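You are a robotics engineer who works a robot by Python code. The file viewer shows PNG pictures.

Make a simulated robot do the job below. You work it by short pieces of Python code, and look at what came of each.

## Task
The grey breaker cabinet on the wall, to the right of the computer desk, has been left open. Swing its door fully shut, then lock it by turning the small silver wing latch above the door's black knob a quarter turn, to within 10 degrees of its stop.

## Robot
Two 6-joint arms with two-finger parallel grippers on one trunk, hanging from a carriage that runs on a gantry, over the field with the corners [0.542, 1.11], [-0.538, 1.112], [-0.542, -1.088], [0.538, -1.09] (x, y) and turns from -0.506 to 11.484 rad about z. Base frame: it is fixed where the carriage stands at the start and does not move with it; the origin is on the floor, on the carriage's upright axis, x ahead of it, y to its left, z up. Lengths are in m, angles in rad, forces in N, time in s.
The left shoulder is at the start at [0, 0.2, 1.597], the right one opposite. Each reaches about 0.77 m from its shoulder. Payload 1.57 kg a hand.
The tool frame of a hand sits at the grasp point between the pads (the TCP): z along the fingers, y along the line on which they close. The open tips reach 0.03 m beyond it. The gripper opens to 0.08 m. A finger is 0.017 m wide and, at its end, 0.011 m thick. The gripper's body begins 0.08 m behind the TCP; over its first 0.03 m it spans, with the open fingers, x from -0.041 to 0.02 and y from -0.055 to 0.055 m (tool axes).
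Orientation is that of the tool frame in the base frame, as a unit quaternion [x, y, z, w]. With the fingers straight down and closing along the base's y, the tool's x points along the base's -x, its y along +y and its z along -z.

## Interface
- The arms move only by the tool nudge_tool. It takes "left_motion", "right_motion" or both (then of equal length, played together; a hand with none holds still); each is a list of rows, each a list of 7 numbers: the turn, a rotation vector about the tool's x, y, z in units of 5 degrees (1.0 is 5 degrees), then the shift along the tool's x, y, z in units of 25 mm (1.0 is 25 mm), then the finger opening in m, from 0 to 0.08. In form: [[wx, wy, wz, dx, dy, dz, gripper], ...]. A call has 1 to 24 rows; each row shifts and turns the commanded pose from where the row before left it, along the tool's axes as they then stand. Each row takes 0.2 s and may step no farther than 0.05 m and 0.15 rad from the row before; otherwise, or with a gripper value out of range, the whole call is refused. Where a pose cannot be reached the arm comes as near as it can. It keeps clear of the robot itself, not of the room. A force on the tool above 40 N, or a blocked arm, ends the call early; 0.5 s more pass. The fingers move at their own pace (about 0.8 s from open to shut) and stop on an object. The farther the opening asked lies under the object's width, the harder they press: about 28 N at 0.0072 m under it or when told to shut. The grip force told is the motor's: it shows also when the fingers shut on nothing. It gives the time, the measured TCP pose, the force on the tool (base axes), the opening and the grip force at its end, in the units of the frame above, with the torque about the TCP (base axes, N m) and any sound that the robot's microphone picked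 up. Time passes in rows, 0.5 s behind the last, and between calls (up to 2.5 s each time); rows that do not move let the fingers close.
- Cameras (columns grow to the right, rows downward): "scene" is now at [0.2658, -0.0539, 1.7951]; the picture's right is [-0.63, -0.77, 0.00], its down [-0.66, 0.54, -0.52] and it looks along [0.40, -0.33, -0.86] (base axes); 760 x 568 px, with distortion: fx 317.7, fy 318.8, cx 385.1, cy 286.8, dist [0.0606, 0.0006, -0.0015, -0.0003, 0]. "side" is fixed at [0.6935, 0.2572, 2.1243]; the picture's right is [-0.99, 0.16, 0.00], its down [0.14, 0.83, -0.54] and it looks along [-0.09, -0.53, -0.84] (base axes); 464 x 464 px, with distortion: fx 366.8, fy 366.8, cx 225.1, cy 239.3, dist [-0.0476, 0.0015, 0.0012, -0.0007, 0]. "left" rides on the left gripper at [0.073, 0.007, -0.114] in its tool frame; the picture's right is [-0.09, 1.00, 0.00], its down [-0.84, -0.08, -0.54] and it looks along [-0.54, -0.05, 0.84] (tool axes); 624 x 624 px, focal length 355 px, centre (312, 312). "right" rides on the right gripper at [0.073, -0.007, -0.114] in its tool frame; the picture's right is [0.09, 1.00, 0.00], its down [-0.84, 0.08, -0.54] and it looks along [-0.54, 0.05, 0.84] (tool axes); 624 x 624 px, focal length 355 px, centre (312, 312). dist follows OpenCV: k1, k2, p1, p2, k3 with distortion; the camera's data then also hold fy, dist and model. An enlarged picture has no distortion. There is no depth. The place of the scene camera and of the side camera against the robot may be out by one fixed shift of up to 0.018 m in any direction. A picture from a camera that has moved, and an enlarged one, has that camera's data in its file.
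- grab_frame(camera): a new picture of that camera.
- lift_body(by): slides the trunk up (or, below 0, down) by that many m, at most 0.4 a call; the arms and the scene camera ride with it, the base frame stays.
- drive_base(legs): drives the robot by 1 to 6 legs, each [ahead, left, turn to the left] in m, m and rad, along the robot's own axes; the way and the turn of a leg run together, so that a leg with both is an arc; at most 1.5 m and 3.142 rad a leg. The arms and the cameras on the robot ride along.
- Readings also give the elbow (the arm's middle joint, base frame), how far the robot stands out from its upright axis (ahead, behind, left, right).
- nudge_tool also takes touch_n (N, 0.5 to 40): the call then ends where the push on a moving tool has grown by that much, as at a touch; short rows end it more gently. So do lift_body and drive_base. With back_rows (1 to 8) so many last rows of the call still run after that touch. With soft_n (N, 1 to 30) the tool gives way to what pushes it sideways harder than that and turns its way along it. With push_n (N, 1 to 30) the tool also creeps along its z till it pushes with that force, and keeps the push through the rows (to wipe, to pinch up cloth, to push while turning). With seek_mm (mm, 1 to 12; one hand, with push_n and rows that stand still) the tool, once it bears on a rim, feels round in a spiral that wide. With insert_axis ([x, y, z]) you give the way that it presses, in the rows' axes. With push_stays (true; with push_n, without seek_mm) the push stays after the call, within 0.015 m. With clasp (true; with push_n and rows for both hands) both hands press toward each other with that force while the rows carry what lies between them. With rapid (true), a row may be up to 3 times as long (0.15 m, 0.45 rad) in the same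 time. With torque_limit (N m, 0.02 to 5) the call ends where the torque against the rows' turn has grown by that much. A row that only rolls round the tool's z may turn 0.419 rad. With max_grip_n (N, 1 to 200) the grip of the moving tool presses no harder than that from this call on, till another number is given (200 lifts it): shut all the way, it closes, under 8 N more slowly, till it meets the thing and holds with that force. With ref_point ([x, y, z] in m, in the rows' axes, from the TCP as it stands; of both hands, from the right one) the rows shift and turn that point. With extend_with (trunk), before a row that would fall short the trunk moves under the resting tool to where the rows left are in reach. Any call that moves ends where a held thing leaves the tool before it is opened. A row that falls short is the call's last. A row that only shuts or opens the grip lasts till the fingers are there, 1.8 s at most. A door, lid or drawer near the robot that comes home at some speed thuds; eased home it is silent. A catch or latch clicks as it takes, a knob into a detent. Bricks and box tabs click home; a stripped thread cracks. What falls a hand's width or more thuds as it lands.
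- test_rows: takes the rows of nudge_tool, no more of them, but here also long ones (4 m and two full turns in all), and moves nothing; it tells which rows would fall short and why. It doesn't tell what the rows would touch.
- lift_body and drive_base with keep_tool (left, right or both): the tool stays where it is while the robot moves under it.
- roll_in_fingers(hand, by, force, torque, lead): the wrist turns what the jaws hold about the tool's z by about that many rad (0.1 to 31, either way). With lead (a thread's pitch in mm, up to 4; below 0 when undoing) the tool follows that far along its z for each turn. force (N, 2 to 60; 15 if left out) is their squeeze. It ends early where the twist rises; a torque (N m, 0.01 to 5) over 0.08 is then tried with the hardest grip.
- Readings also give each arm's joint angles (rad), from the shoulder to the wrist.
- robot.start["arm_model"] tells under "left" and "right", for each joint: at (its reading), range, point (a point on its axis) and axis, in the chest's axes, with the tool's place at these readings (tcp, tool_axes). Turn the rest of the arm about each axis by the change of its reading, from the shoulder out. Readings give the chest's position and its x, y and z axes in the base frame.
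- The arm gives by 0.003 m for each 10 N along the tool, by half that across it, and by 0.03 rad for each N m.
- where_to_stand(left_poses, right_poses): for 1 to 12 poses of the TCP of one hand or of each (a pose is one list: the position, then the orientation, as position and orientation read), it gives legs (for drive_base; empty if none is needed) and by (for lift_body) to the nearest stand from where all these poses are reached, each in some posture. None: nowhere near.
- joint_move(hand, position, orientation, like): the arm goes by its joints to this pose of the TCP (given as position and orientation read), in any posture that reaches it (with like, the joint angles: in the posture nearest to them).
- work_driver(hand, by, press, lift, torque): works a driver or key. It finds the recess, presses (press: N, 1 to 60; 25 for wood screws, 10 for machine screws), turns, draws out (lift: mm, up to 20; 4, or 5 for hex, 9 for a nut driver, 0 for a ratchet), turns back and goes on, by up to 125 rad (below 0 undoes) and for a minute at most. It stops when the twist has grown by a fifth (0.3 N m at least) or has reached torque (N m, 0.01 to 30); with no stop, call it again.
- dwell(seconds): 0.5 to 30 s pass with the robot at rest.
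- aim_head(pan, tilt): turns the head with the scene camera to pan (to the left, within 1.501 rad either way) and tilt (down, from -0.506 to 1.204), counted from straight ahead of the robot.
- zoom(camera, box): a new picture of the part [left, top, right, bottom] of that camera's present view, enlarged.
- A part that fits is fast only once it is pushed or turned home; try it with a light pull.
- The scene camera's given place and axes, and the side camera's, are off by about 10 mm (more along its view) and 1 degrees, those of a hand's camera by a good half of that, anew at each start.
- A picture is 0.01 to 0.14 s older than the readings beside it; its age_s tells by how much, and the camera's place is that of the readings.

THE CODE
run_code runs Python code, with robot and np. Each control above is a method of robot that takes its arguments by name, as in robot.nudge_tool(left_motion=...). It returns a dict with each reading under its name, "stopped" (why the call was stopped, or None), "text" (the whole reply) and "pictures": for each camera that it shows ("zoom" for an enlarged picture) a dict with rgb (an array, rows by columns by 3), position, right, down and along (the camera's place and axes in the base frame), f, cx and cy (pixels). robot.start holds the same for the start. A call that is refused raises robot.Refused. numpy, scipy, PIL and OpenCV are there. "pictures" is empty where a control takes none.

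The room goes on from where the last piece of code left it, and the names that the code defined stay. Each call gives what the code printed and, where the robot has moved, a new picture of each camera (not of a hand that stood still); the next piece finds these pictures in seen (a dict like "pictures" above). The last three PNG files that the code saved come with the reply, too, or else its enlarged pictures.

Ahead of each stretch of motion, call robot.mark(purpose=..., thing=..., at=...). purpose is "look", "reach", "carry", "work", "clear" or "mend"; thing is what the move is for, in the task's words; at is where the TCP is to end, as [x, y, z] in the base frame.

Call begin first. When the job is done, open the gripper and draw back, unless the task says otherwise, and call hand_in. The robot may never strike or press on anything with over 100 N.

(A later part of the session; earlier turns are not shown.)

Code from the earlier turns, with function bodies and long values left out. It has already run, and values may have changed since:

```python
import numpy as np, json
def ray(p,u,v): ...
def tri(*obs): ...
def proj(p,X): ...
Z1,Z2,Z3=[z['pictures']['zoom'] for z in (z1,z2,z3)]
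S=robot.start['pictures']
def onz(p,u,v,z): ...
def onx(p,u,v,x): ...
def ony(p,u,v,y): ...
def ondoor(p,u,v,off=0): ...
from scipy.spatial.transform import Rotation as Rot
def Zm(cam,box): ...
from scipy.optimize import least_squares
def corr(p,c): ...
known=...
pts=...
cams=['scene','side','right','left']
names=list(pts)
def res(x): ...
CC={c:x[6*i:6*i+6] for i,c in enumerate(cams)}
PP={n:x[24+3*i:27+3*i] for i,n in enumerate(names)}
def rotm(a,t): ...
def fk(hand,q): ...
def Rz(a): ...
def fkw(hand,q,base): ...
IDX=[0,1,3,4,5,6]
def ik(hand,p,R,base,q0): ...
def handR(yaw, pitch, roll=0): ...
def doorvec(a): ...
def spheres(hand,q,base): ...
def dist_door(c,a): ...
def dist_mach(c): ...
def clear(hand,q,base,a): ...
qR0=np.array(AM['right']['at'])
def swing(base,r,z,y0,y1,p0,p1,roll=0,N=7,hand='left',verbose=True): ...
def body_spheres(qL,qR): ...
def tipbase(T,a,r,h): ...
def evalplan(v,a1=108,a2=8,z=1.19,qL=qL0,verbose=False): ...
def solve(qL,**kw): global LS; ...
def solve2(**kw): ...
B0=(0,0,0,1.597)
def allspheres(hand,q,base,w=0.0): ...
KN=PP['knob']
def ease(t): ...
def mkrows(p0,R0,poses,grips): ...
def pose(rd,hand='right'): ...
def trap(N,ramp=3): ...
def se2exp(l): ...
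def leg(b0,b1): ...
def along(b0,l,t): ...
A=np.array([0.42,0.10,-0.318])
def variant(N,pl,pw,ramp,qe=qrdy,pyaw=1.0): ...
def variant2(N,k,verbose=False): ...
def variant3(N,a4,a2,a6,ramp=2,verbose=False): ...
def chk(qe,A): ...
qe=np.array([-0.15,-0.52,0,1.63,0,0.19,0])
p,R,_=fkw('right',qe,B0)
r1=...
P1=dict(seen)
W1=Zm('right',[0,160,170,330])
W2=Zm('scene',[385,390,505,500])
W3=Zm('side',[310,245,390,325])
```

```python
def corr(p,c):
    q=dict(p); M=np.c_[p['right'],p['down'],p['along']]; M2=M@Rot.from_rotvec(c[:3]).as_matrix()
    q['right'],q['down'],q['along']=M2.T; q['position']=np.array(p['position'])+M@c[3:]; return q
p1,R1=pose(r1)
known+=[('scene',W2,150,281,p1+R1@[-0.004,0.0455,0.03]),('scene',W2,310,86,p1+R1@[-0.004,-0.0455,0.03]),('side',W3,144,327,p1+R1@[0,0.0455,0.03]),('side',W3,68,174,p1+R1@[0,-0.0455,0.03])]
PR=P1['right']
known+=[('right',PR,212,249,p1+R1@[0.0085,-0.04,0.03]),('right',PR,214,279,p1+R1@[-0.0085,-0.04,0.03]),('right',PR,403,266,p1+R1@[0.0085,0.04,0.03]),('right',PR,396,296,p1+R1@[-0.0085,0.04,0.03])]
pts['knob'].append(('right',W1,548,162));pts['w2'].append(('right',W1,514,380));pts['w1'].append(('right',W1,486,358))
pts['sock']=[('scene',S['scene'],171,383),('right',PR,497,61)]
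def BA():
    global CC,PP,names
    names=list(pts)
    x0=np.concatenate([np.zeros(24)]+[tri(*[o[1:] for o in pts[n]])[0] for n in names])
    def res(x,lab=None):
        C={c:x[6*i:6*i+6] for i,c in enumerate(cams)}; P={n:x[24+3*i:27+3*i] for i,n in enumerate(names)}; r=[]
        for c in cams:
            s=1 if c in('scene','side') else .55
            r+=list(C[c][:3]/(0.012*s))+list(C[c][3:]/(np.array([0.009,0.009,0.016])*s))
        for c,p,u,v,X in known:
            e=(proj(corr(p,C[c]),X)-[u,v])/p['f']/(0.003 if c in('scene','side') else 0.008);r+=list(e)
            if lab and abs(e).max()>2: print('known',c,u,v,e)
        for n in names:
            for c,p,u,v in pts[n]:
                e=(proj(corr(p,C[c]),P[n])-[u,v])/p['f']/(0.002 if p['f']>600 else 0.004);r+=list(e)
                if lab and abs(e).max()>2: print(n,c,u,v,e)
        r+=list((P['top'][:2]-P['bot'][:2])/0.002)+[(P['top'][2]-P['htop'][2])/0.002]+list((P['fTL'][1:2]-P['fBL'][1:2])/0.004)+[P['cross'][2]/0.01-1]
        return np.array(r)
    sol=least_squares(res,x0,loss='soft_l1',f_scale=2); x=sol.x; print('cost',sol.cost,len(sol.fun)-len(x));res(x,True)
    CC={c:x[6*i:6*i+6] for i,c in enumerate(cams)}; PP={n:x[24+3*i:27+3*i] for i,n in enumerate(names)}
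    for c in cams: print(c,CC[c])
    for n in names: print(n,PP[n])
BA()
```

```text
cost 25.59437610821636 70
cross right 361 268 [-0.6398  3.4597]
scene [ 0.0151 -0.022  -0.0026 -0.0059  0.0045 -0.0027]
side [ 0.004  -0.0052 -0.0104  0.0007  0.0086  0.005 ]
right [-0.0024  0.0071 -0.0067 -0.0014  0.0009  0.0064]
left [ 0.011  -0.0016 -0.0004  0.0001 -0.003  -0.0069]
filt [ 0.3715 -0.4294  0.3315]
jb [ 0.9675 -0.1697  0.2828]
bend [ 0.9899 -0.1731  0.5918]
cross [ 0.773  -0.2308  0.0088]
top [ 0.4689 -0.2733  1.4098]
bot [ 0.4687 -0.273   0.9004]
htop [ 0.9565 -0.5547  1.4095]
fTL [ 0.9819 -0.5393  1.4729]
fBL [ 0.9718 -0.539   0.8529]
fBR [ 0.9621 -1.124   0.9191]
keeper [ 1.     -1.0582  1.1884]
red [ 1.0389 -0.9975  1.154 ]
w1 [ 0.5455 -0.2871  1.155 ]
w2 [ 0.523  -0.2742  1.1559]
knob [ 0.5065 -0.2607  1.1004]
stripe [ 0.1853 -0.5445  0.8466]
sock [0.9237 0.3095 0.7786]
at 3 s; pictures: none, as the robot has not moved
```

```python
H=np.array([0.957,-0.555]);KN=PP['knob']
A=np.array([0.42,0.098,-0.318]);chk(qe,A)
l1=leg(np.array(r1['robot x, y, heading']),A);print(l1)
pA=fkw('right',qe,np.r_[A,1.597])[0]
robot.mark(purpose='reach',thing='breaker cabinet door',at=[float(a) for a in pA])
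r2=robot.drive_base(legs=[l1])
print(r2['text'])
```

```text
[-0.15 -0.52  1.63  0.    0.19  0.  ] tcp [ 0.2877 -0.156   1.1228] wr [ 0.0734 -0.1885  1.183 ] pitch 16 clear [0.077 0.08  0.055 0.959]
[0.40033775102290303, 0.16184003459798385, -0.317]
time: 5.6
left_position: [0.7973, 0.1784, 1.0004]
left_orientation: [0.155, 0.957, -0.039, 0.243]
left_ft_force: [-0.1, 0.2, 1.1]
left_wrist_torque: [-0.01, -0.02, 0.03]
left_width: 0.08
left_gripper_force: 0.1
left_joint angles: [0.0, -0.124, 0.0, 1.424, 0.0, -0.799, 0.0]
left_elbow: [0.4901, 0.2831, 1.293]
right_position: [0.6531, -0.1473, 1.123]
right_orientation: [0.069, 0.793, -0.053, 0.603]
right_ft_force: [-0.2, 0.3, -0.1]
right_wrist_torque: [0.02, -0.02, -0.04]
right_width: 0.0798
right_gripper_force: 0.1
right_joint angles: [-0.154, -0.52, 0.0, 1.627, 0.023, 0.192, -0.021]
right_elbow: [0.2452, -0.0788, 1.3179]
trunk travel left (down, up): [-0.597, 0.039]
robot x, y, heading: [0.4285, 0.0897, -0.32]
stands out: [0.343, 0.185, 0.263, 0.272]
chest position: [0.4297, 0.091, 1.5975]
chest axes: [[0.9487, -0.316, -0.0001], [0.316, 0.9487, 0.0], [0.0001, 0.0, 1.0]]
head pan, tilt: [-0.686, 1.026]
at 6 s; pictures: scene, right, left, side
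```

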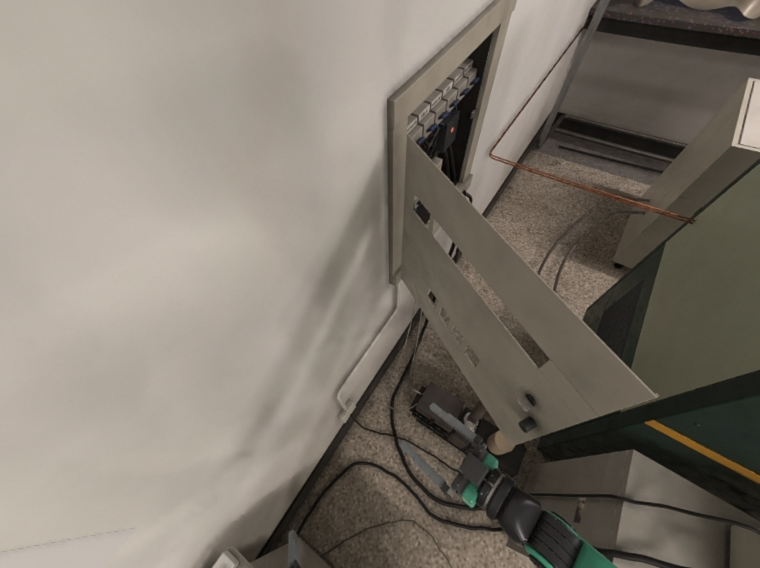

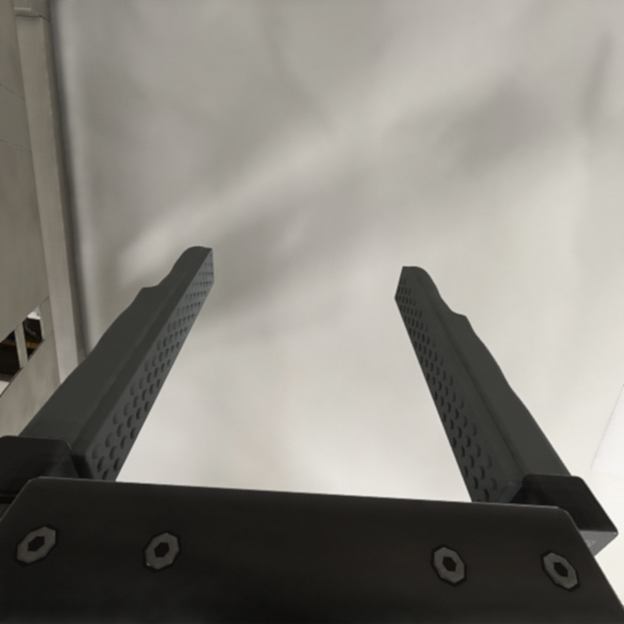

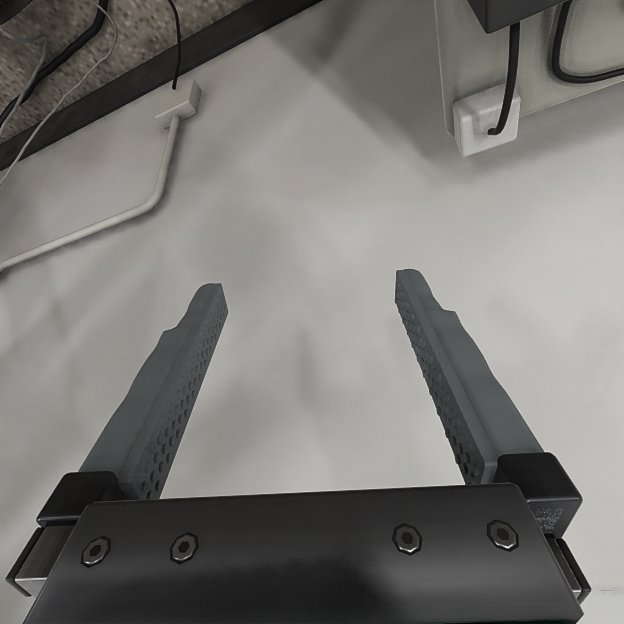

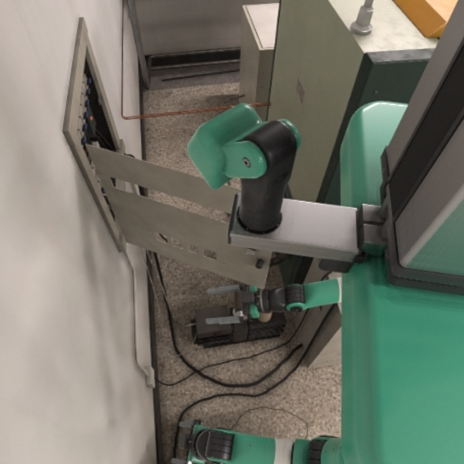

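```python
P2=dict(seen)
V1=Zm('scene',[375,0,525,290])
V2=Zm('scene',[480,330,680,470])
V3=Zm('scene',[380,80,500,170])
for n in('knob','w1','w2','htop','top','bot','fTL','fBL','fBR','stripe','red','keeper'): print(n,[proj(corr(V,CC['scene']),PP[n]).round(0) for V in(V1,V2,V3)])
```

```text
knob [array([524., 850.]), array([165., 405.]), array([ 894., 2197.])]
w1 [array([513., 791.]), array([146., 289.]), array([ 862., 2013.])]
w2 [array([532., 817.]), array([182., 339.]), array([ 920., 2093.])]
htop [array([295., 257.]), array([-281., -755.]), array([181., 347.])]
top [array([782., 783.]), array([670., 273.]), array([1700., 1988.])]
bot [array([501., 885.]), array([122., 472.]), array([ 825., 2306.])]
fTL [array([265., 192.]), array([-340., -883.]), array([ 88., 142.])]
fBL [array([268., 563.]), array([-334., -157.]), array([  97., 1300.])]
fBR [array([429., 337.]), array([ -20., -598.]), array([597., 597.])]
stripe [array([766., 828.]), array([640., 362.]), array([1651., 2130.])]
red [array([384., 247.]), array([-108., -775.]), array([457., 315.])]
keeper [array([426., 216.]), array([ -26., -836.]), array([588., 217.])]
at 6 s; pictures: 066_zoom.png, 067_zoom.png, 068_zoom.png
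```

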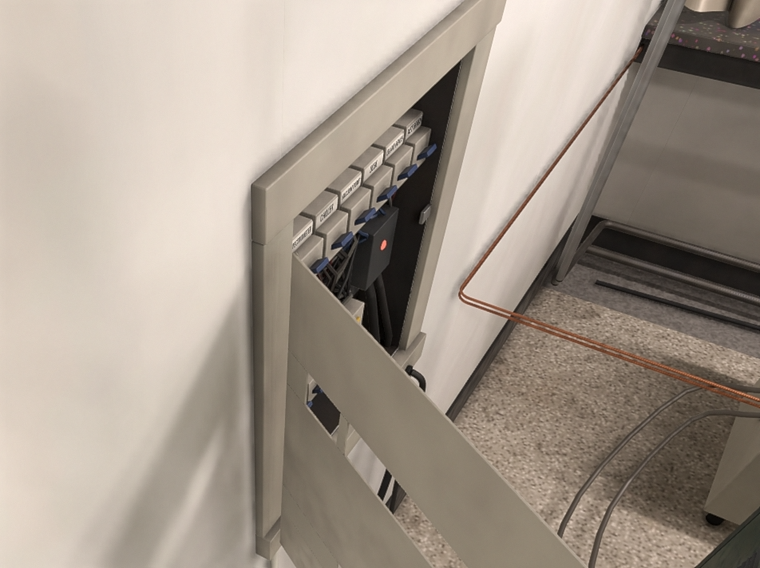

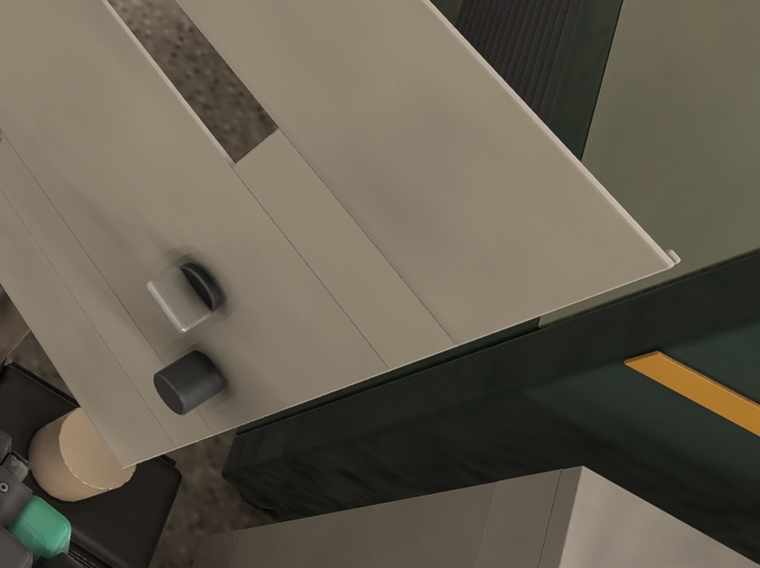

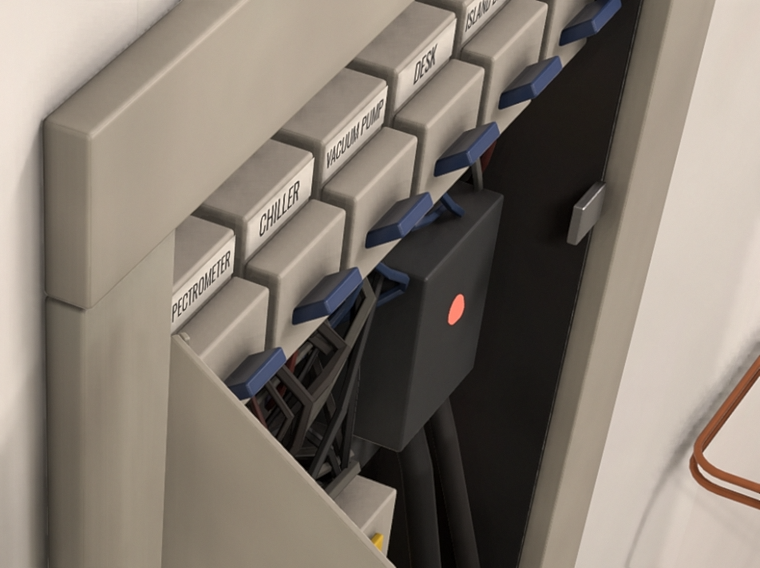

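```python
for n,o in dict(knob=(V2,168,397),w1=(V2,149,284),w2=(V2,183,331),htop=(V3,175,337),top=(V2,672,267),bot=(V2,123,468),fTL=(V3,90,133),fBL=(V1,269,558),fBR=(V1,426,335),red=(V3,456,309),keeper=(V3,589,212)).items():
    pts[n].append(('scene',)+o)
pts['slotb']=[('scene',V2,234,165),('side',Z1,184,201)];pts['slott']=[('scene',V2,279,128),('side',Z1,187,162)]
pts['stripe'].append(('scene',V2,642,358))
BA()
H=PP['htop'][:2].copy();E=PP['top'][:2];dd=(E-H)/np.linalg.norm(E-H);nn=np.array([dd[1],-dd[0]]);a0=np.arctan2(-dd[0],-dd[1]);print('len',np.linalg.norm(E-H),np.degrees(a0))
for n in('w1','w2','knob','slotb','slott'): print(n,round((PP[n][:2]-H)@dd,4),round((PP[n][:2]-H)@nn,4),PP[n][2].round(4))
```

```text
cost 31.95047802883723 96
cross right 361 268 [-0.4651  3.6311]
scene [ 0.0171 -0.0195  0.0029 -0.006   0.0061 -0.0033]
side [ 0.0055 -0.0056 -0.0066  0.0015  0.0088  0.0026]
right [-0.0021  0.0023 -0.0073 -0.0008  0.001   0.0054]
left [ 0.0104 -0.003  -0.0006 -0.0007 -0.0031 -0.0068]
filt [ 0.3716 -0.4319  0.3274]
jb [ 0.9702 -0.1738  0.2803]
bend [ 0.9918 -0.1767  0.5907]
cross [ 0.7751 -0.2347  0.0065]
top [ 0.4673 -0.2737  1.4095]
bot [ 0.468  -0.2739  0.8998]
htop [ 0.9578 -0.5609  1.4088]
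fTL [ 0.9818 -0.5457  1.4728]
fBL [ 0.973  -0.5466  0.8513]
fBR [ 0.9651 -1.1412  0.9104]
keeper [ 0.9983 -1.0688  1.1867]
red [ 1.0388 -1.0088  1.1516]
w1 [ 0.544  -0.2886  1.1548]
w2 [ 0.5225 -0.2758  1.1558]
knob [ 0.5058 -0.2622  1.1002]
stripe [ 0.1832 -0.5438  0.8478]
sock [0.9264 0.307  0.7782]
slotb [ 0.5483 -0.3197  1.2473]
slott [ 0.547  -0.3228  1.2885]
len 0.5684209852397867 120.35052081350192
w1 0.4946 0.0259 1.1548
w2 0.5197 0.0261 1.1558
knob 0.541 0.0294 1.1002
slotb 0.4752 0.0013 1.2473
slott 0.4748 -0.0021 1.2885
at 6 s; pictures: none, as the robot has not moved
```

```python
LD=0.57
def basev(rd):
    c=rd['chest position'];ax=rd['chest axes'][0];return np.array([c[0],c[1],np.arctan2(ax[1],ax[0]),c[2]])
bA=basev(r2);qc=np.array(r2['right_joint angles']);pc,Rc=pose(r2)
print('model err',fkw('right',qc,bA)[0]-pc)
rP=0.432;zP=1.19
def pushpose(a,yaw,off=0.005):
    d,n=doorvec(a);R=handR(yaw,0);return np.r_[H,zP]+rP*d+off*n-0.03*R[:,2],R
a1=np.radians(106.5);yaw1=bA[2]-0.939;yawc=np.radians(-75)
ppre,Rpre=pushpose(a0+0.05,yawc)
qpre,e=ik('right',ppre,Rpre,bA,[0,-0.3,0,1.5,1.2,1.0,-1.2]);print(qpre,e)
ppu,Rpu=pushpose(a1,yaw1);qpu,e=ik('right',ppu,Rpu,bA,qpre);print(qpu,e)
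poses=[];grips=[]
vv=np.array([.3,.6,.9,1,1,1,1,1,1,.9,.75,.55,.35]);ts=np.cumsum(vv)/vv.sum()
for t in ts:
    s=np.full(7,t);s[4]=s[6]=1-(1-t)**2
    q=qc+(qpre-qc)*s;p,R,_=fkw('right',q,bA);poses.append((p,R));grips.append(0.08*max(0,1-2.2*t))
vv=np.array([.009,.008,.008,.010,.014,.017,.018,.017,.014,.010,.005]);us=np.cumsum(vv)/vv.sum()
for u in us:
    poses.append(pushpose(a0+0.05+(a1-a0-0.05)*u,yawc+(yaw1-yawc)*u));grips.append(0.0)
q=qc;prev=(pc,Rc)
for i,((p,R),g) in enumerate(zip(poses,grips)):
    q,e=ik('right',p,R,bA,q);a=a0 if i<13 else min(a0,a0+0.05+(a1-a0-0.05)*us[i-13])
    L=spheres('right',q,bA);F=allspheres('right',q,bA,g)[len(L):]
    print(i,q[IDX].round(2),p.round(3),round(np.linalg.norm(p-prev[0]),3),round(Rot.from_matrix(R@prev[1].T).magnitude(),3),round(min(dist_door(c,a)-r for c,r in L),3),round(min(dist_door(c,a)-r for c,r in F),3));prev=(p,R)
rows3=mkrows(pc,Rc,poses,grips)
print(robot.test_rows(right_motion=rows3)['text'])
```

```text
model err [-0.0002 -0.0004 -0.0005]
[-0.4678 -0.2556  0.      1.5051  1.5343  1.4613 -1.2476] 1.1252169688481406e-10
[ 0.4215 -0.3525  0.      1.5751  1.0312  0.6149 -0.9382] 2.769302039853837e-09
0 [-0.16 -0.51  1.62  0.11  0.23 -0.09] [ 0.657 -0.15   1.131] 0.01 0.041 0.103 0.126
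1 [-0.18 -0.5   1.62  0.27  0.3  -0.23] [ 0.664 -0.159  1.147] 0.019 0.085 0.102 0.129
2 [-0.21 -0.47  1.61  0.5   0.41 -0.41] [ 0.67  -0.176  1.166] 0.027 0.126 0.097 0.129
3 [-0.24 -0.45  1.59  0.73  0.54 -0.59] [ 0.67  -0.2    1.181] 0.028 0.138 0.088 0.125
4 [-0.27 -0.42  1.58  0.93  0.66 -0.76] [ 0.665 -0.224  1.187] 0.025 0.138 0.079 0.116
5 [-0.3  -0.4   1.57  1.1   0.78 -0.89] [ 0.656 -0.246  1.188] 0.023 0.136 0.07 0.098
6 [-0.33 -0.37  1.56  1.24  0.9  -1.01] [ 0.645 -0.263  1.185] 0.021 0.131 0.064 0.075
7 [-0.36 -0.35  1.55  1.36  1.03 -1.1 ] [ 0.633 -0.276  1.181] 0.018 0.124 0.059 0.056
8 [-0.39 -0.32  1.54  1.44  1.15 -1.17] [ 0.621 -0.285  1.179] 0.015 0.115 0.057 0.041
9 [-0.42 -0.3   1.52  1.5   1.26 -1.22] [ 0.61  -0.289  1.179] 0.012 0.094 0.057 0.03
10 [-0.44 -0.28  1.52  1.52  1.35 -1.24] [ 0.601 -0.291  1.182] 0.009 0.073 0.059 0.023
11 [-0.46 -0.26  1.51  1.53  1.42 -1.25] [ 0.595 -0.291  1.187] 0.007 0.052 0.06 0.019
12 [-0.47 -0.26  1.51  1.53  1.46 -1.25] [ 0.591 -0.291  1.19 ] 0.005 0.033 0.062 0.017
13 [-0.43 -0.28  1.52  1.52  1.42 -1.24] [ 0.586 -0.298  1.19 ] 0.009 0.003 0.053 0.009
14 [-0.39 -0.29  1.53  1.5   1.38 -1.23] [ 0.582 -0.305  1.19 ] 0.008 0.003 0.044 0.001
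15 [-0.34 -0.31  1.54  1.49  1.34 -1.23] [ 0.578 -0.312  1.19 ] 0.008 0.003 0.04 -0.004
16 [-0.29 -0.32  1.56  1.46  1.28 -1.22] [ 0.573 -0.32   1.19 ] 0.01 0.004 0.042 -0.004
17 [-0.19 -0.35  1.57  1.43  1.19 -1.2 ] [ 0.567 -0.332  1.19 ] 0.014 0.005 0.045 -0.004
18 [-0.07 -0.36  1.58  1.37  1.07 -1.17] [ 0.559 -0.347  1.19 ] 0.017 0.006 0.048 -0.003
19 [ 0.07 -0.37  1.59  1.3   0.94 -1.12] [ 0.552 -0.363  1.19 ] 0.018 0.007 0.052 -0.003
20 [ 0.2  -0.37  1.59  1.21  0.81 -1.07] [ 0.545 -0.378  1.19 ] 0.017 0.006 0.055 -0.003
21 [ 0.31 -0.37  1.58  1.13  0.71 -1.01] [ 0.541 -0.391  1.19 ] 0.014 0.005 0.058 -0.002
22 [ 0.39 -0.36  1.58  1.07  0.65 -0.97] [ 0.537 -0.4    1.19 ] 0.01 0.004 0.06 -0.002
23 [ 0.42 -0.35  1.58  1.03  0.61 -0.94] [ 0.536 -0.405  1.19 ] 0.005 0.002 0.06 -0.002
every row is in reach
at 6 s; pictures: scene, side
```

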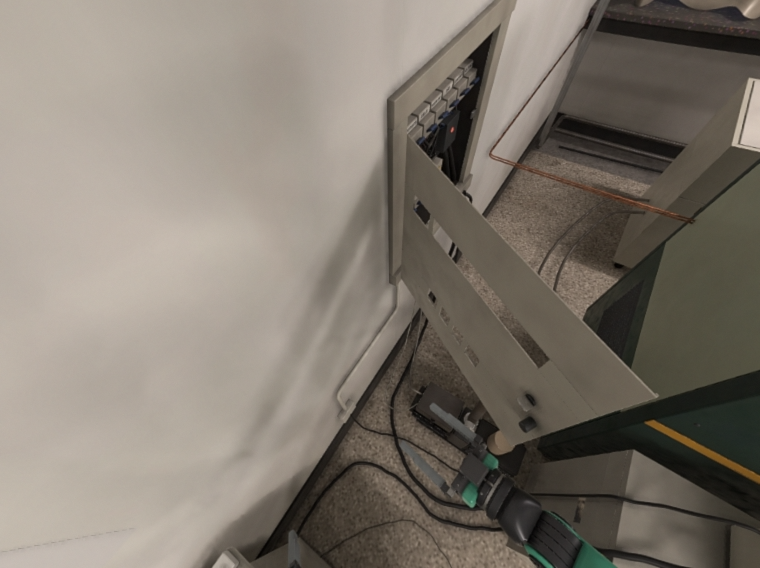

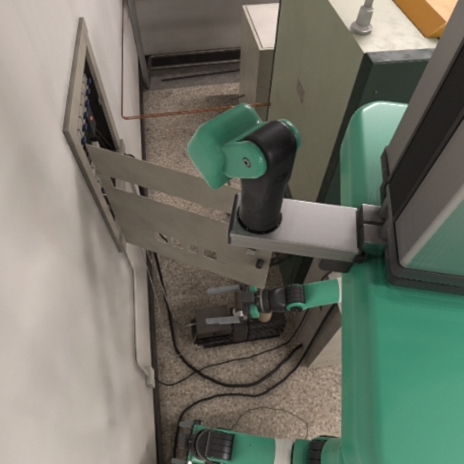

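```python
yawc=np.radians(-72.5)
ppre,Rpre=pushpose(a0+0.05,yawc)
qpre,e=ik('right',ppre,Rpre,bA,qpre)
poses=[];grips=[]
for t in ts:
    s=np.full(7,t);s[4]=s[6]=1-(1-t)**2
    q=qc+(qpre-qc)*s;p,R,_=fkw('right',q,bA);poses.append((p,R));grips.append(0.08*max(0,1-2.2*t))
for u in us:
    poses.append(pushpose(a0+0.05+(a1-a0-0.05)*u,yawc+(yaw1-yawc)*u));grips.append(0.0)
rows3=mkrows(pc,Rc,poses,grips)
tt=robot.test_rows(right_motion=rows3)['text'];print(tt)
assert 'every row' in tt
robot.mark(purpose='work',thing='breaker cabinet door',at=[float(a) for a in poses[-1][0]])
r3=robot.nudge_tool(right_motion=rows3)
print(r3['text'],poses[-1][0])
```

```text
every row is in reach
time: 10.8
left_position: [0.7978, 0.1783, 1.0005]
left_orientation: [0.155, 0.957, -0.04, 0.244]
left_ft_force: [-0.6, -0.2, -0.2]
left_wrist_torque: [0.0, -0.01, -0.02]
left_width: 0.08
left_gripper_force: 0.0
left_joint angles: [0.0, -0.126, 0.0, 1.424, 0.0, -0.799, 0.0]
left_elbow: [0.4901, 0.2831, 1.293]
right_position: [0.5362, -0.4068, 1.1896]
right_orientation: [0.417, 0.571, -0.417, 0.571]
right_ft_force: [-0.4, 0.0, -0.1]
right_wrist_torque: [-0.01, -0.01, -0.02]
right_width: 0.0
right_gripper_force: 22.3
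right_joint angles: [0.422, -0.349, 0.0, 1.578, 1.042, 0.611, -0.951]
right_elbow: [0.3142, -0.0483, 1.3005]
right joints allow a turn about the tool's z of: [3.84, -2.094]
trunk travel left (down, up): [-0.597, 0.039]
robot x, y, heading: [0.4288, 0.0898, -0.32]
stands out: [0.343, 0.135, 0.263, 0.468]
chest position: [0.4301, 0.0911, 1.5975]
chest axes: [[0.9487, -0.3162, 0.0], [0.3162, 0.9487, 0.0], [0.0, 0.0, 1.0]]
head pan, tilt: [-0.686, 1.026] [ 0.5358 -0.4049  1.19  ]
at 11 s; pictures: scene, right, side
```

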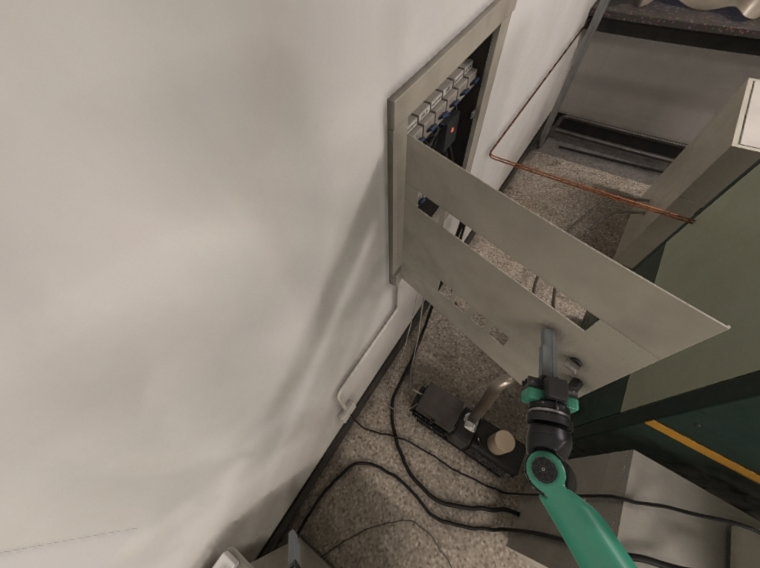

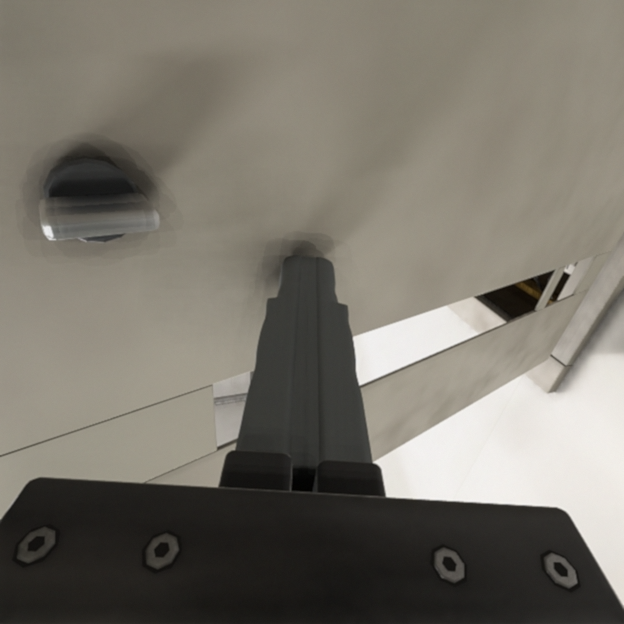

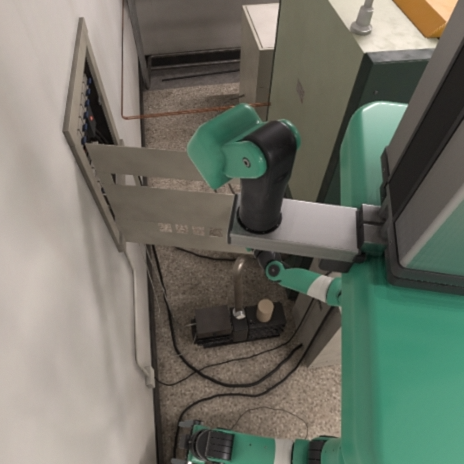

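```python
P3=dict(seen)
def doorangle(P,u,v,z=1.409):
    X=onz(corr(P,CC['scene']),u,v,z);d=X[:2]-H;return np.degrees(np.arctan2(-d[0],-d[1])),np.linalg.norm(d)
print(doorangle(P3['scene'],729,327))
p3,R3=pose(r3);b3=basev(r3);q3=np.array(r3['right_joint angles']);qL=np.array(r3['left_joint angles'])
Tb=Rz(-b3[2])@(p3+0.03*R3[:,2]-[b3[0],b3[1],0]);print('tip in robot',Tb)
def tipstate(b):
    t=np.array(b[:2])+Rz(b[2])[:2,:2]@Tb[:2]-H;r=np.linalg.norm(t);return np.arctan2(-t[0],-t[1])-0.005/r,r
print(np.degrees(tipstate(b3)[0]),tipstate(b3)[1])
SPL,SPR=body_spheres(qL,q3);SPL=SPL+[(np.array([-0.03,0,1.597]),0.07)]
def walk(nodes,verbose=True):
    bs=[b3[:3]]+[tipbase(Tb,np.radians(a),r,h) for a,r,h in nodes];legs=[leg(bs[i],bs[i+1]) for i in range(len(nodes))];out=[]
    for b0,l in zip(bs,legs):
        for t in np.linspace(0.2,1,5):
            b=along(b0,l,t);a,r=tipstate(b);B=Rz(b[2]);W=[(B@c+[b[0],b[1],0],rr) for c,rr in SPL+SPR]
            out.append([np.degrees(a),r,min(dist_mach(c)-rr for c,rr in W),min(0.975-c[0]-rr for c,rr in W),min(dist_door(c,a)-rr for c,rr in W),np.degrees(b[2]-0.939+a)])
            if verbose: print(b.round(3),np.round(out[-1],3))
    sh=B@[0,-0.2,1.597]+[b[0],b[1],0]
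    print('latch wrist distance',np.linalg.norm(sh-[0.958-0.04-0.225,H[1]-0.507,1.155]),legs)
    return legs,bs
legs,bs=walk([(76,0.437,-0.30),(44,0.437,-0.17),(26,0.437,0.08),(9,0.437,0.42)])
```

```text
(np.float64(105.4486080735547), np.float64(0.5648944786149074))
tip in robot [ 0.2758 -0.463   1.1896]
106.26372363276748 0.4311345047983045
[ 0.425  0.046 -0.317] [100.285   0.423   0.301   0.146   0.071  28.3  ]
[ 0.42  -0.    -0.313] [94.155  0.42   0.275  0.151  0.079 22.419]
[ 0.415 -0.046 -0.309] [88.     0.421  0.255  0.157  0.086 16.513]
[ 0.41  -0.091 -0.304] [81.953  0.427  0.241  0.162  0.092 10.715]
[ 0.406 -0.137 -0.3  ] [76.131  0.437  0.208  0.167  0.096  5.142]
[ 0.413 -0.184 -0.274] [69.828  0.429  0.179  0.163  0.098  0.328]
[ 0.422 -0.23  -0.248] [63.367  0.425  0.149  0.158  0.096 -4.643]
[ 0.433 -0.276 -0.222] [56.856  0.425  0.123  0.152  0.092 -9.664]
[ 0.444 -0.322 -0.196] [ 50.409   0.429   0.111   0.146   0.087 -14.622]
[ 0.456 -0.368 -0.17 ] [ 44.131   0.437   0.114   0.138   0.082 -19.41 ]
[ 0.452 -0.397 -0.12 ] [ 40.534   0.436   0.116   0.152   0.081 -20.143]
[ 0.449 -0.425 -0.07 ] [ 36.931   0.436   0.122   0.166   0.08  -20.88 ]
[ 0.448 -0.454 -0.02 ] [ 33.328   0.436   0.128   0.179   0.079 -21.619]
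[ 0.448 -0.483  0.03 ] [ 29.727   0.436   0.137   0.188   0.078 -22.355]
[ 0.449 -0.512  0.08 ] [ 26.131   0.437   0.147   0.196   0.077 -23.086]
[ 0.443 -0.545  0.148] [ 22.73    0.437   0.153   0.214   0.078 -22.591]
[ 0.44  -0.579  0.216] [ 19.331   0.438   0.15    0.209   0.079 -22.093]
[ 0.438 -0.613  0.284] [ 15.933   0.438   0.15    0.192   0.079 -21.596]
[ 0.439 -0.647  0.352] [ 12.533   0.437   0.135   0.173   0.08  -21.099]
[ 0.443 -0.681  0.42 ] [  9.131   0.437   0.113   0.154   0.08  -20.605]
latch wrist distance 0.5151808745553709 [[0.046506087289740594, -0.22460388557439634, 0.02171893184344781], [0.10324172945171133, -0.21310320823174492, 0.12999999999999998], [-0.001053435075884771, -0.1440311877739757, 0.25], [-0.04807405277760985, -0.16373276764881245, 0.33999999999999997]]
at 11 s; pictures: none, as the robot has not moved
```

```python
pe=fkw('right',q3,np.r_[bs[-1],1.597])[0]
robot.mark(purpose='work',thing='breaker cabinet door',at=[float(a) for a in pe])
r4=robot.drive_base(legs=legs,touch_n=12)
print(r4['text'],bs[-1])
```

```text
time: 39.0
left_position: [0.6548, -0.3699, 1.0005]
left_orientation: [-0.208, 0.946, 0.054, 0.241]
left_ft_force: [-0.1, 0.3, -1.1]
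left_wrist_torque: [0.04, -0.02, 0.01]
left_width: 0.08
left_gripper_force: 0.1
left_joint angles: [0.0, -0.124, 0.0, 1.424, 0.0, -0.799, 0.0]
left_elbow: [0.3574, -0.5036, 1.2923]
right_position: [0.8654, -0.9738, 1.1904]
right_orientation: [0.178, 0.685, -0.178, 0.684]
right_ft_force: [-0.1, -0.3, 0.2]
right_wrist_torque: [-0.01, -0.02, 0.07]
right_width: 0.0
right_gripper_force: 21.5
right_joint angles: [0.422, -0.349, 0.0, 1.58, 1.044, 0.611, -0.953]
right_elbow: [0.4577, -0.8656, 1.3009]
trunk travel left (down, up): [-0.597, 0.039]
robot x, y, heading: [0.4474, -0.6837, 0.429]
stands out: [0.342, 0.135, 0.262, 0.469]
chest position: [0.447, -0.6836, 1.5991]
chest axes: [[0.9078, 0.4194, -0.0003], [-0.4194, 0.9078, -0.0005], [0.0, 0.0006, 1.0]]
head pan, tilt: [-0.686, 1.026] [ 0.4429 -0.6813  0.42  ]
at 39 s; pictures: scene, right, left, side
```

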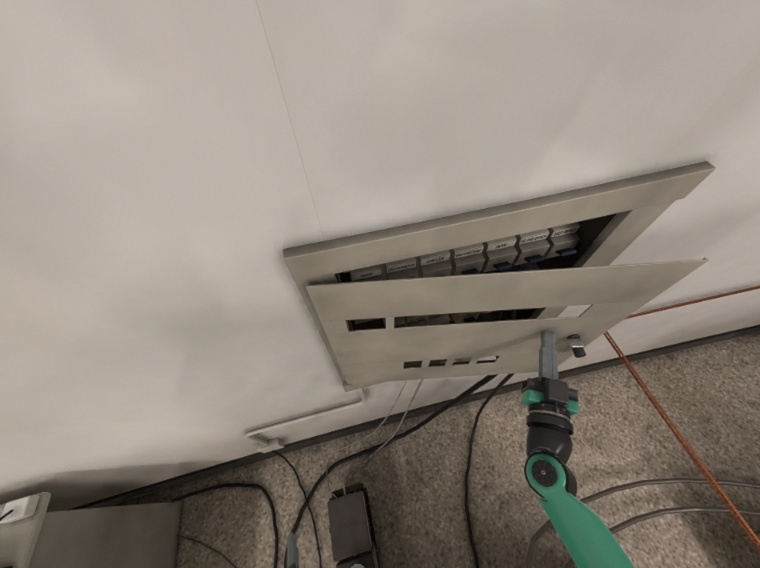

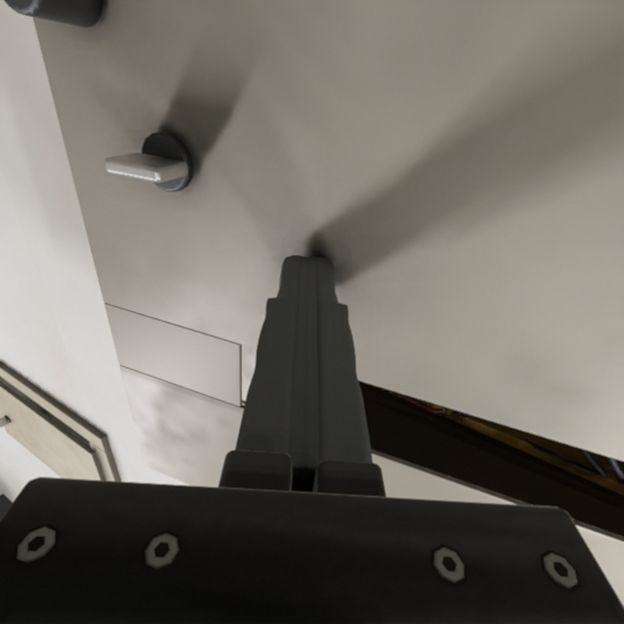

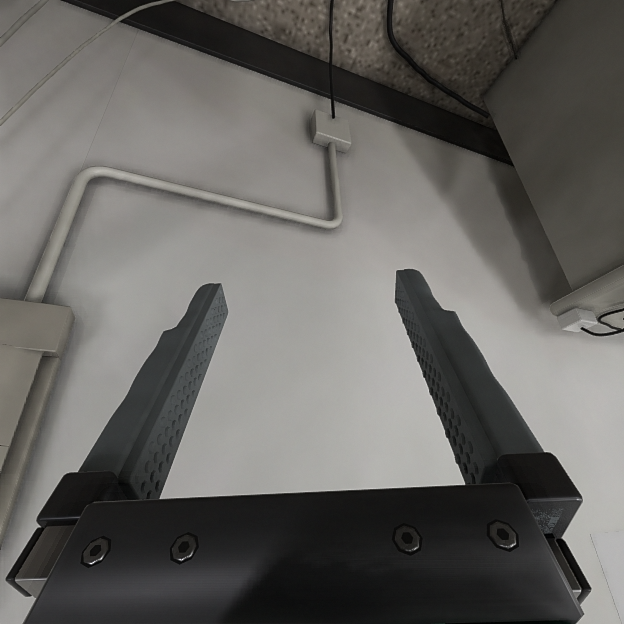

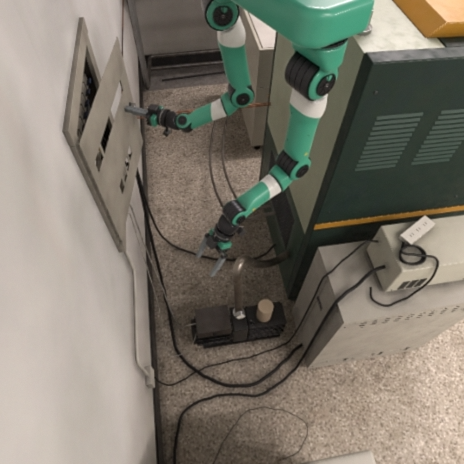

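```python
P4=dict(seen)
print(doorangle(P4['scene'],707,260))
p4,R4=pose(r4);b4=basev(r4);tip4=p4+0.03*R4[:,2];yaw4=np.arctan2(R4[1,2],R4[0,2]);print(tip4,np.degrees(yaw4))
poses=[];N=12
for i in range(1,N+1):
    dx=0.0075*i;R=handR(yaw4*(1-ease(min(1,i/8))),0)
    tip=tip4+[dx,-0.005*min(1,i/7),0];poses.append((tip-0.03*R[:,2],R))
rows5=mkrows(p4,R4,poses,[0.0]*N)
tt=robot.test_rows(right_motion=rows5)['text'];print(tt);assert 'every row' in tt
robot.mark(purpose='work',thing='breaker cabinet door',at=[0.93,float(poses[-1][0][1]),1.19])
r5=robot.nudge_tool(right_motion=rows5,touch_n=5)
print(r5['text'])
```

```text
(np.float64(8.971144867849167), np.float64(0.5593203189466244))
[ 0.8916 -0.9884  1.1904] -29.153150561245088
every row is in reach
time: 43.3
left_position: [0.6542, -0.3689, 0.9988]
left_orientation: [-0.208, 0.946, 0.054, 0.241]
left_ft_force: [-0.2, -0.4, -0.6]
left_wrist_torque: [-0.01, -0.03, 0.01]
left_width: 0.08
left_gripper_force: 0.1
left_joint angles: [0.0, -0.124, 0.0, 1.424, 0.0, -0.799, 0.0]
left_elbow: [0.3574, -0.5036, 1.2923]
right_position: [0.944, -0.9918, 1.1918]
right_orientation: [0.001, 0.707, -0.001, 0.708]
right_ft_force: [-2.0, 0.6, 0.4]
right_wrist_torque: [0.02, 0.03, 0.0]
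right_width: 0.0
right_gripper_force: 22.0
right_joint angles: [1.025, -0.068, 0.0, 1.335, -1.147, 0.656, 1.054]
right_elbow: [0.5421, -0.8735, 1.2952]
right joints allow a turn about the tool's z of: [1.92, -4.014]
trunk travel left (down, up): [-0.597, 0.039]
robot x, y, heading: [0.4475, -0.6834, 0.429]
stands out: [0.353, 0.094, 0.263, 0.51]
chest position: [0.448, -0.6842, 1.5985]
chest axes: [[0.9079, 0.4191, -0.0002], [-0.4191, 0.9079, 0.0], [0.0002, 0.0001, 1.0]]
head pan, tilt: [-0.686, 1.026]
heard: click
stopped in row 12 (right hand): the force on the tool changed by as much as was asked; the commanded pose now lies on the row's line, as far along as the tool got
at 43 s; pictures: scene, right, side
```

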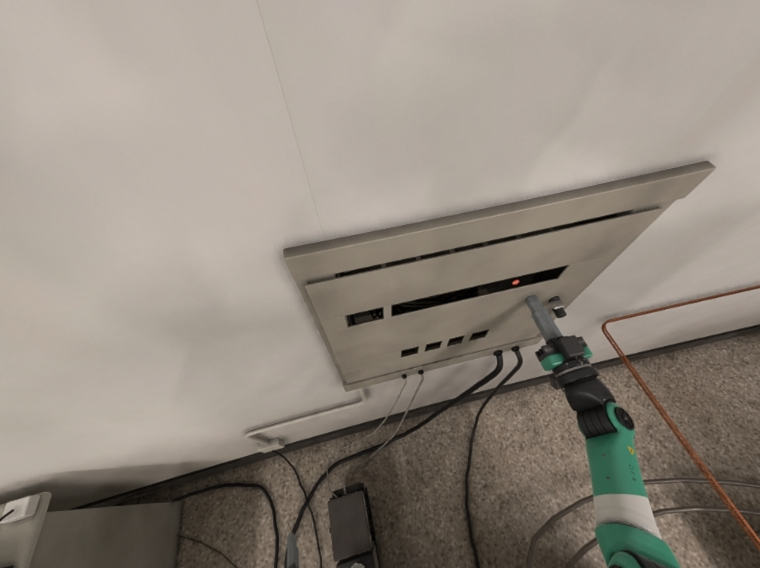

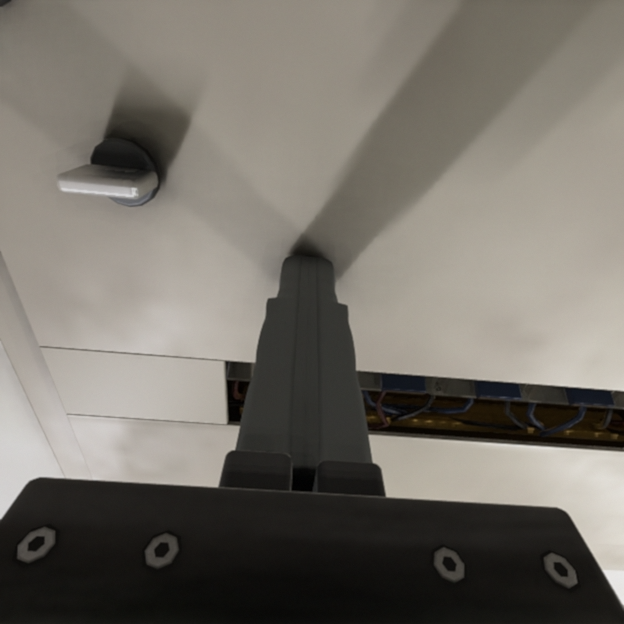

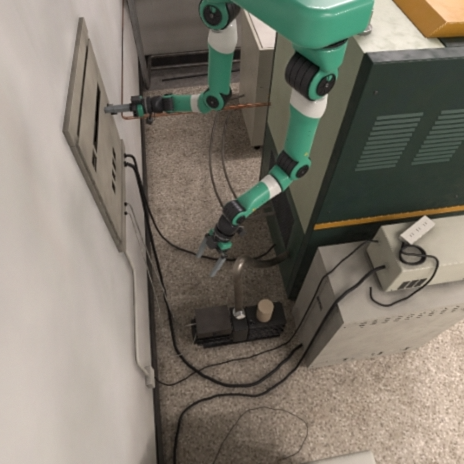

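```python
P5=dict(seen)
U1=Zm('right',[40,105,180,245])
U2=Zm('scene',[520,150,730,340])
U3=Zm('side',[55,10,145,170])
```

```text
at 43 s; pictures: 079_zoom.png, 080_zoom.png, 081_zoom.png
```

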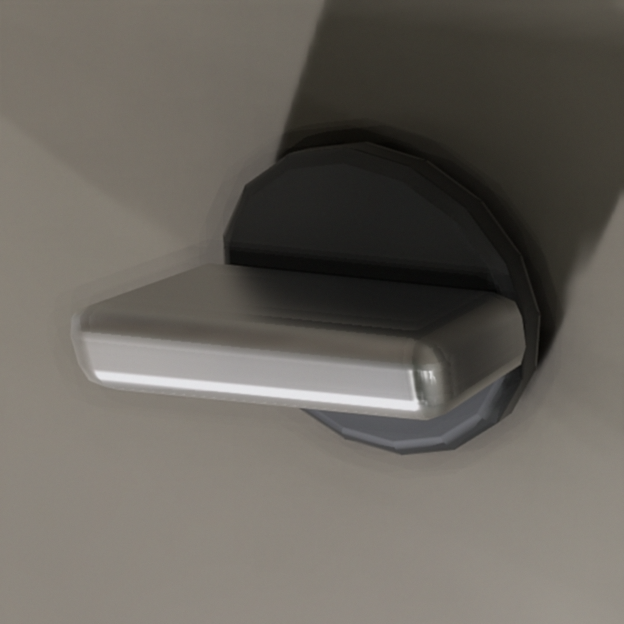

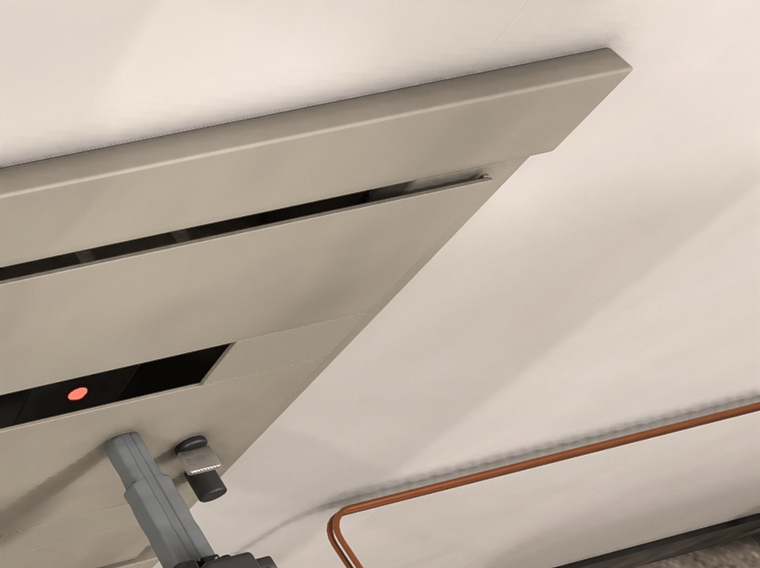

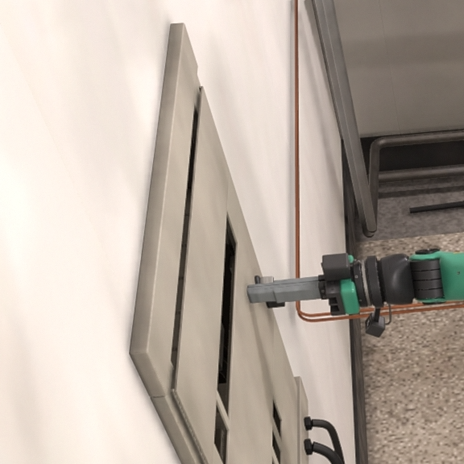

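```python
p5,R5=pose(r5);b5=basev(r5);q5=np.array(r5['right_joint angles']);xd=p5[0]+0.03
for nm,c in(('raw',np.zeros(6)),('corr',CC['right'])):
    U=corr(U1,c)
    print(nm,'disc',onx(U,382,298,xd-0.0025),'dia',np.linalg.norm(onx(U,224,262,xd-.005)-onx(U,540,335,xd)))
    for off in(0.024,0.026,0.028,0.030): print(off,onx(U,255,364,xd-off),onx(U,74,345,xd-off+0.001),onx(U,440,382,xd-off+0.001),np.linalg.norm(onx(U,255,324,xd-off+0.001)-onx(U,255,404,xd-off+0.001)))
    PRr=corr(P5['right'],c)
    print('tip px',proj(PRr,p5+R5@[0.0085,0,0.03]),proj(PRr,p5+R5@[0.0085,0.011,0.03]),proj(PRr,p5+R5@[0.0085,-0.011,0.03]))
print('scene',tri((corr(U2,CC['scene']),204,470),(corr(U1,CC['right']),255,400)))
U4=Zm('right',[250,215,370,335])
```

```text
raw disc [ 0.9715 -1.0659  1.1517] dia 0.02442002423045836
0.024 [ 0.95   -1.0659  1.1521] [ 0.951  -1.0796  1.1522] [ 0.951  -1.0529  1.1525] 0.006113432769801934
0.026 [ 0.948  -1.0648  1.1515] [ 0.949  -1.0782  1.1516] [ 0.949  -1.052   1.1519] 0.006013294640894488
0.028 [ 0.946  -1.0636  1.1509] [ 0.947  -1.0769  1.151 ] [ 0.947  -1.0511  1.1513] 0.005913156511986876
0.03 [ 0.944  -1.0625  1.1503] [ 0.945  -1.0755  1.1504] [ 0.945  -1.0502  1.1507] 0.005813018383079429
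tip px [311.7134 261.0859] [336.238  263.1122] [287.0187 259.0456]
corr disc [ 0.9715 -1.0645  1.1555] dia 0.023757154267698092
0.024 [ 0.95   -1.0642  1.1556] [ 0.951  -1.0775  1.1558] [ 0.951  -1.0516  1.1559] 0.005932012107988686
0.026 [ 0.948 -1.063  1.155] [ 0.949  -1.0761  1.1552] [ 0.949  -1.0507  1.1553] 0.005831598953344424
0.028 [ 0.946  -1.0619  1.1544] [ 0.947  -1.0748  1.1546] [ 0.947  -1.0498  1.1547] 0.005731185798700161
0.03 [ 0.944  -1.0608  1.1538] [ 0.945  -1.0734  1.154 ] [ 0.945  -1.0488  1.1541] 0.005630772644055899
tip px [313.0771 256.1275] [338.4425 258.4342] [287.5204 253.8034]
scene (array([ 0.9466, -1.0613,  1.1564]), [0.0014, 0.0014])
at 43 s; pictures: 082_zoom.png
```

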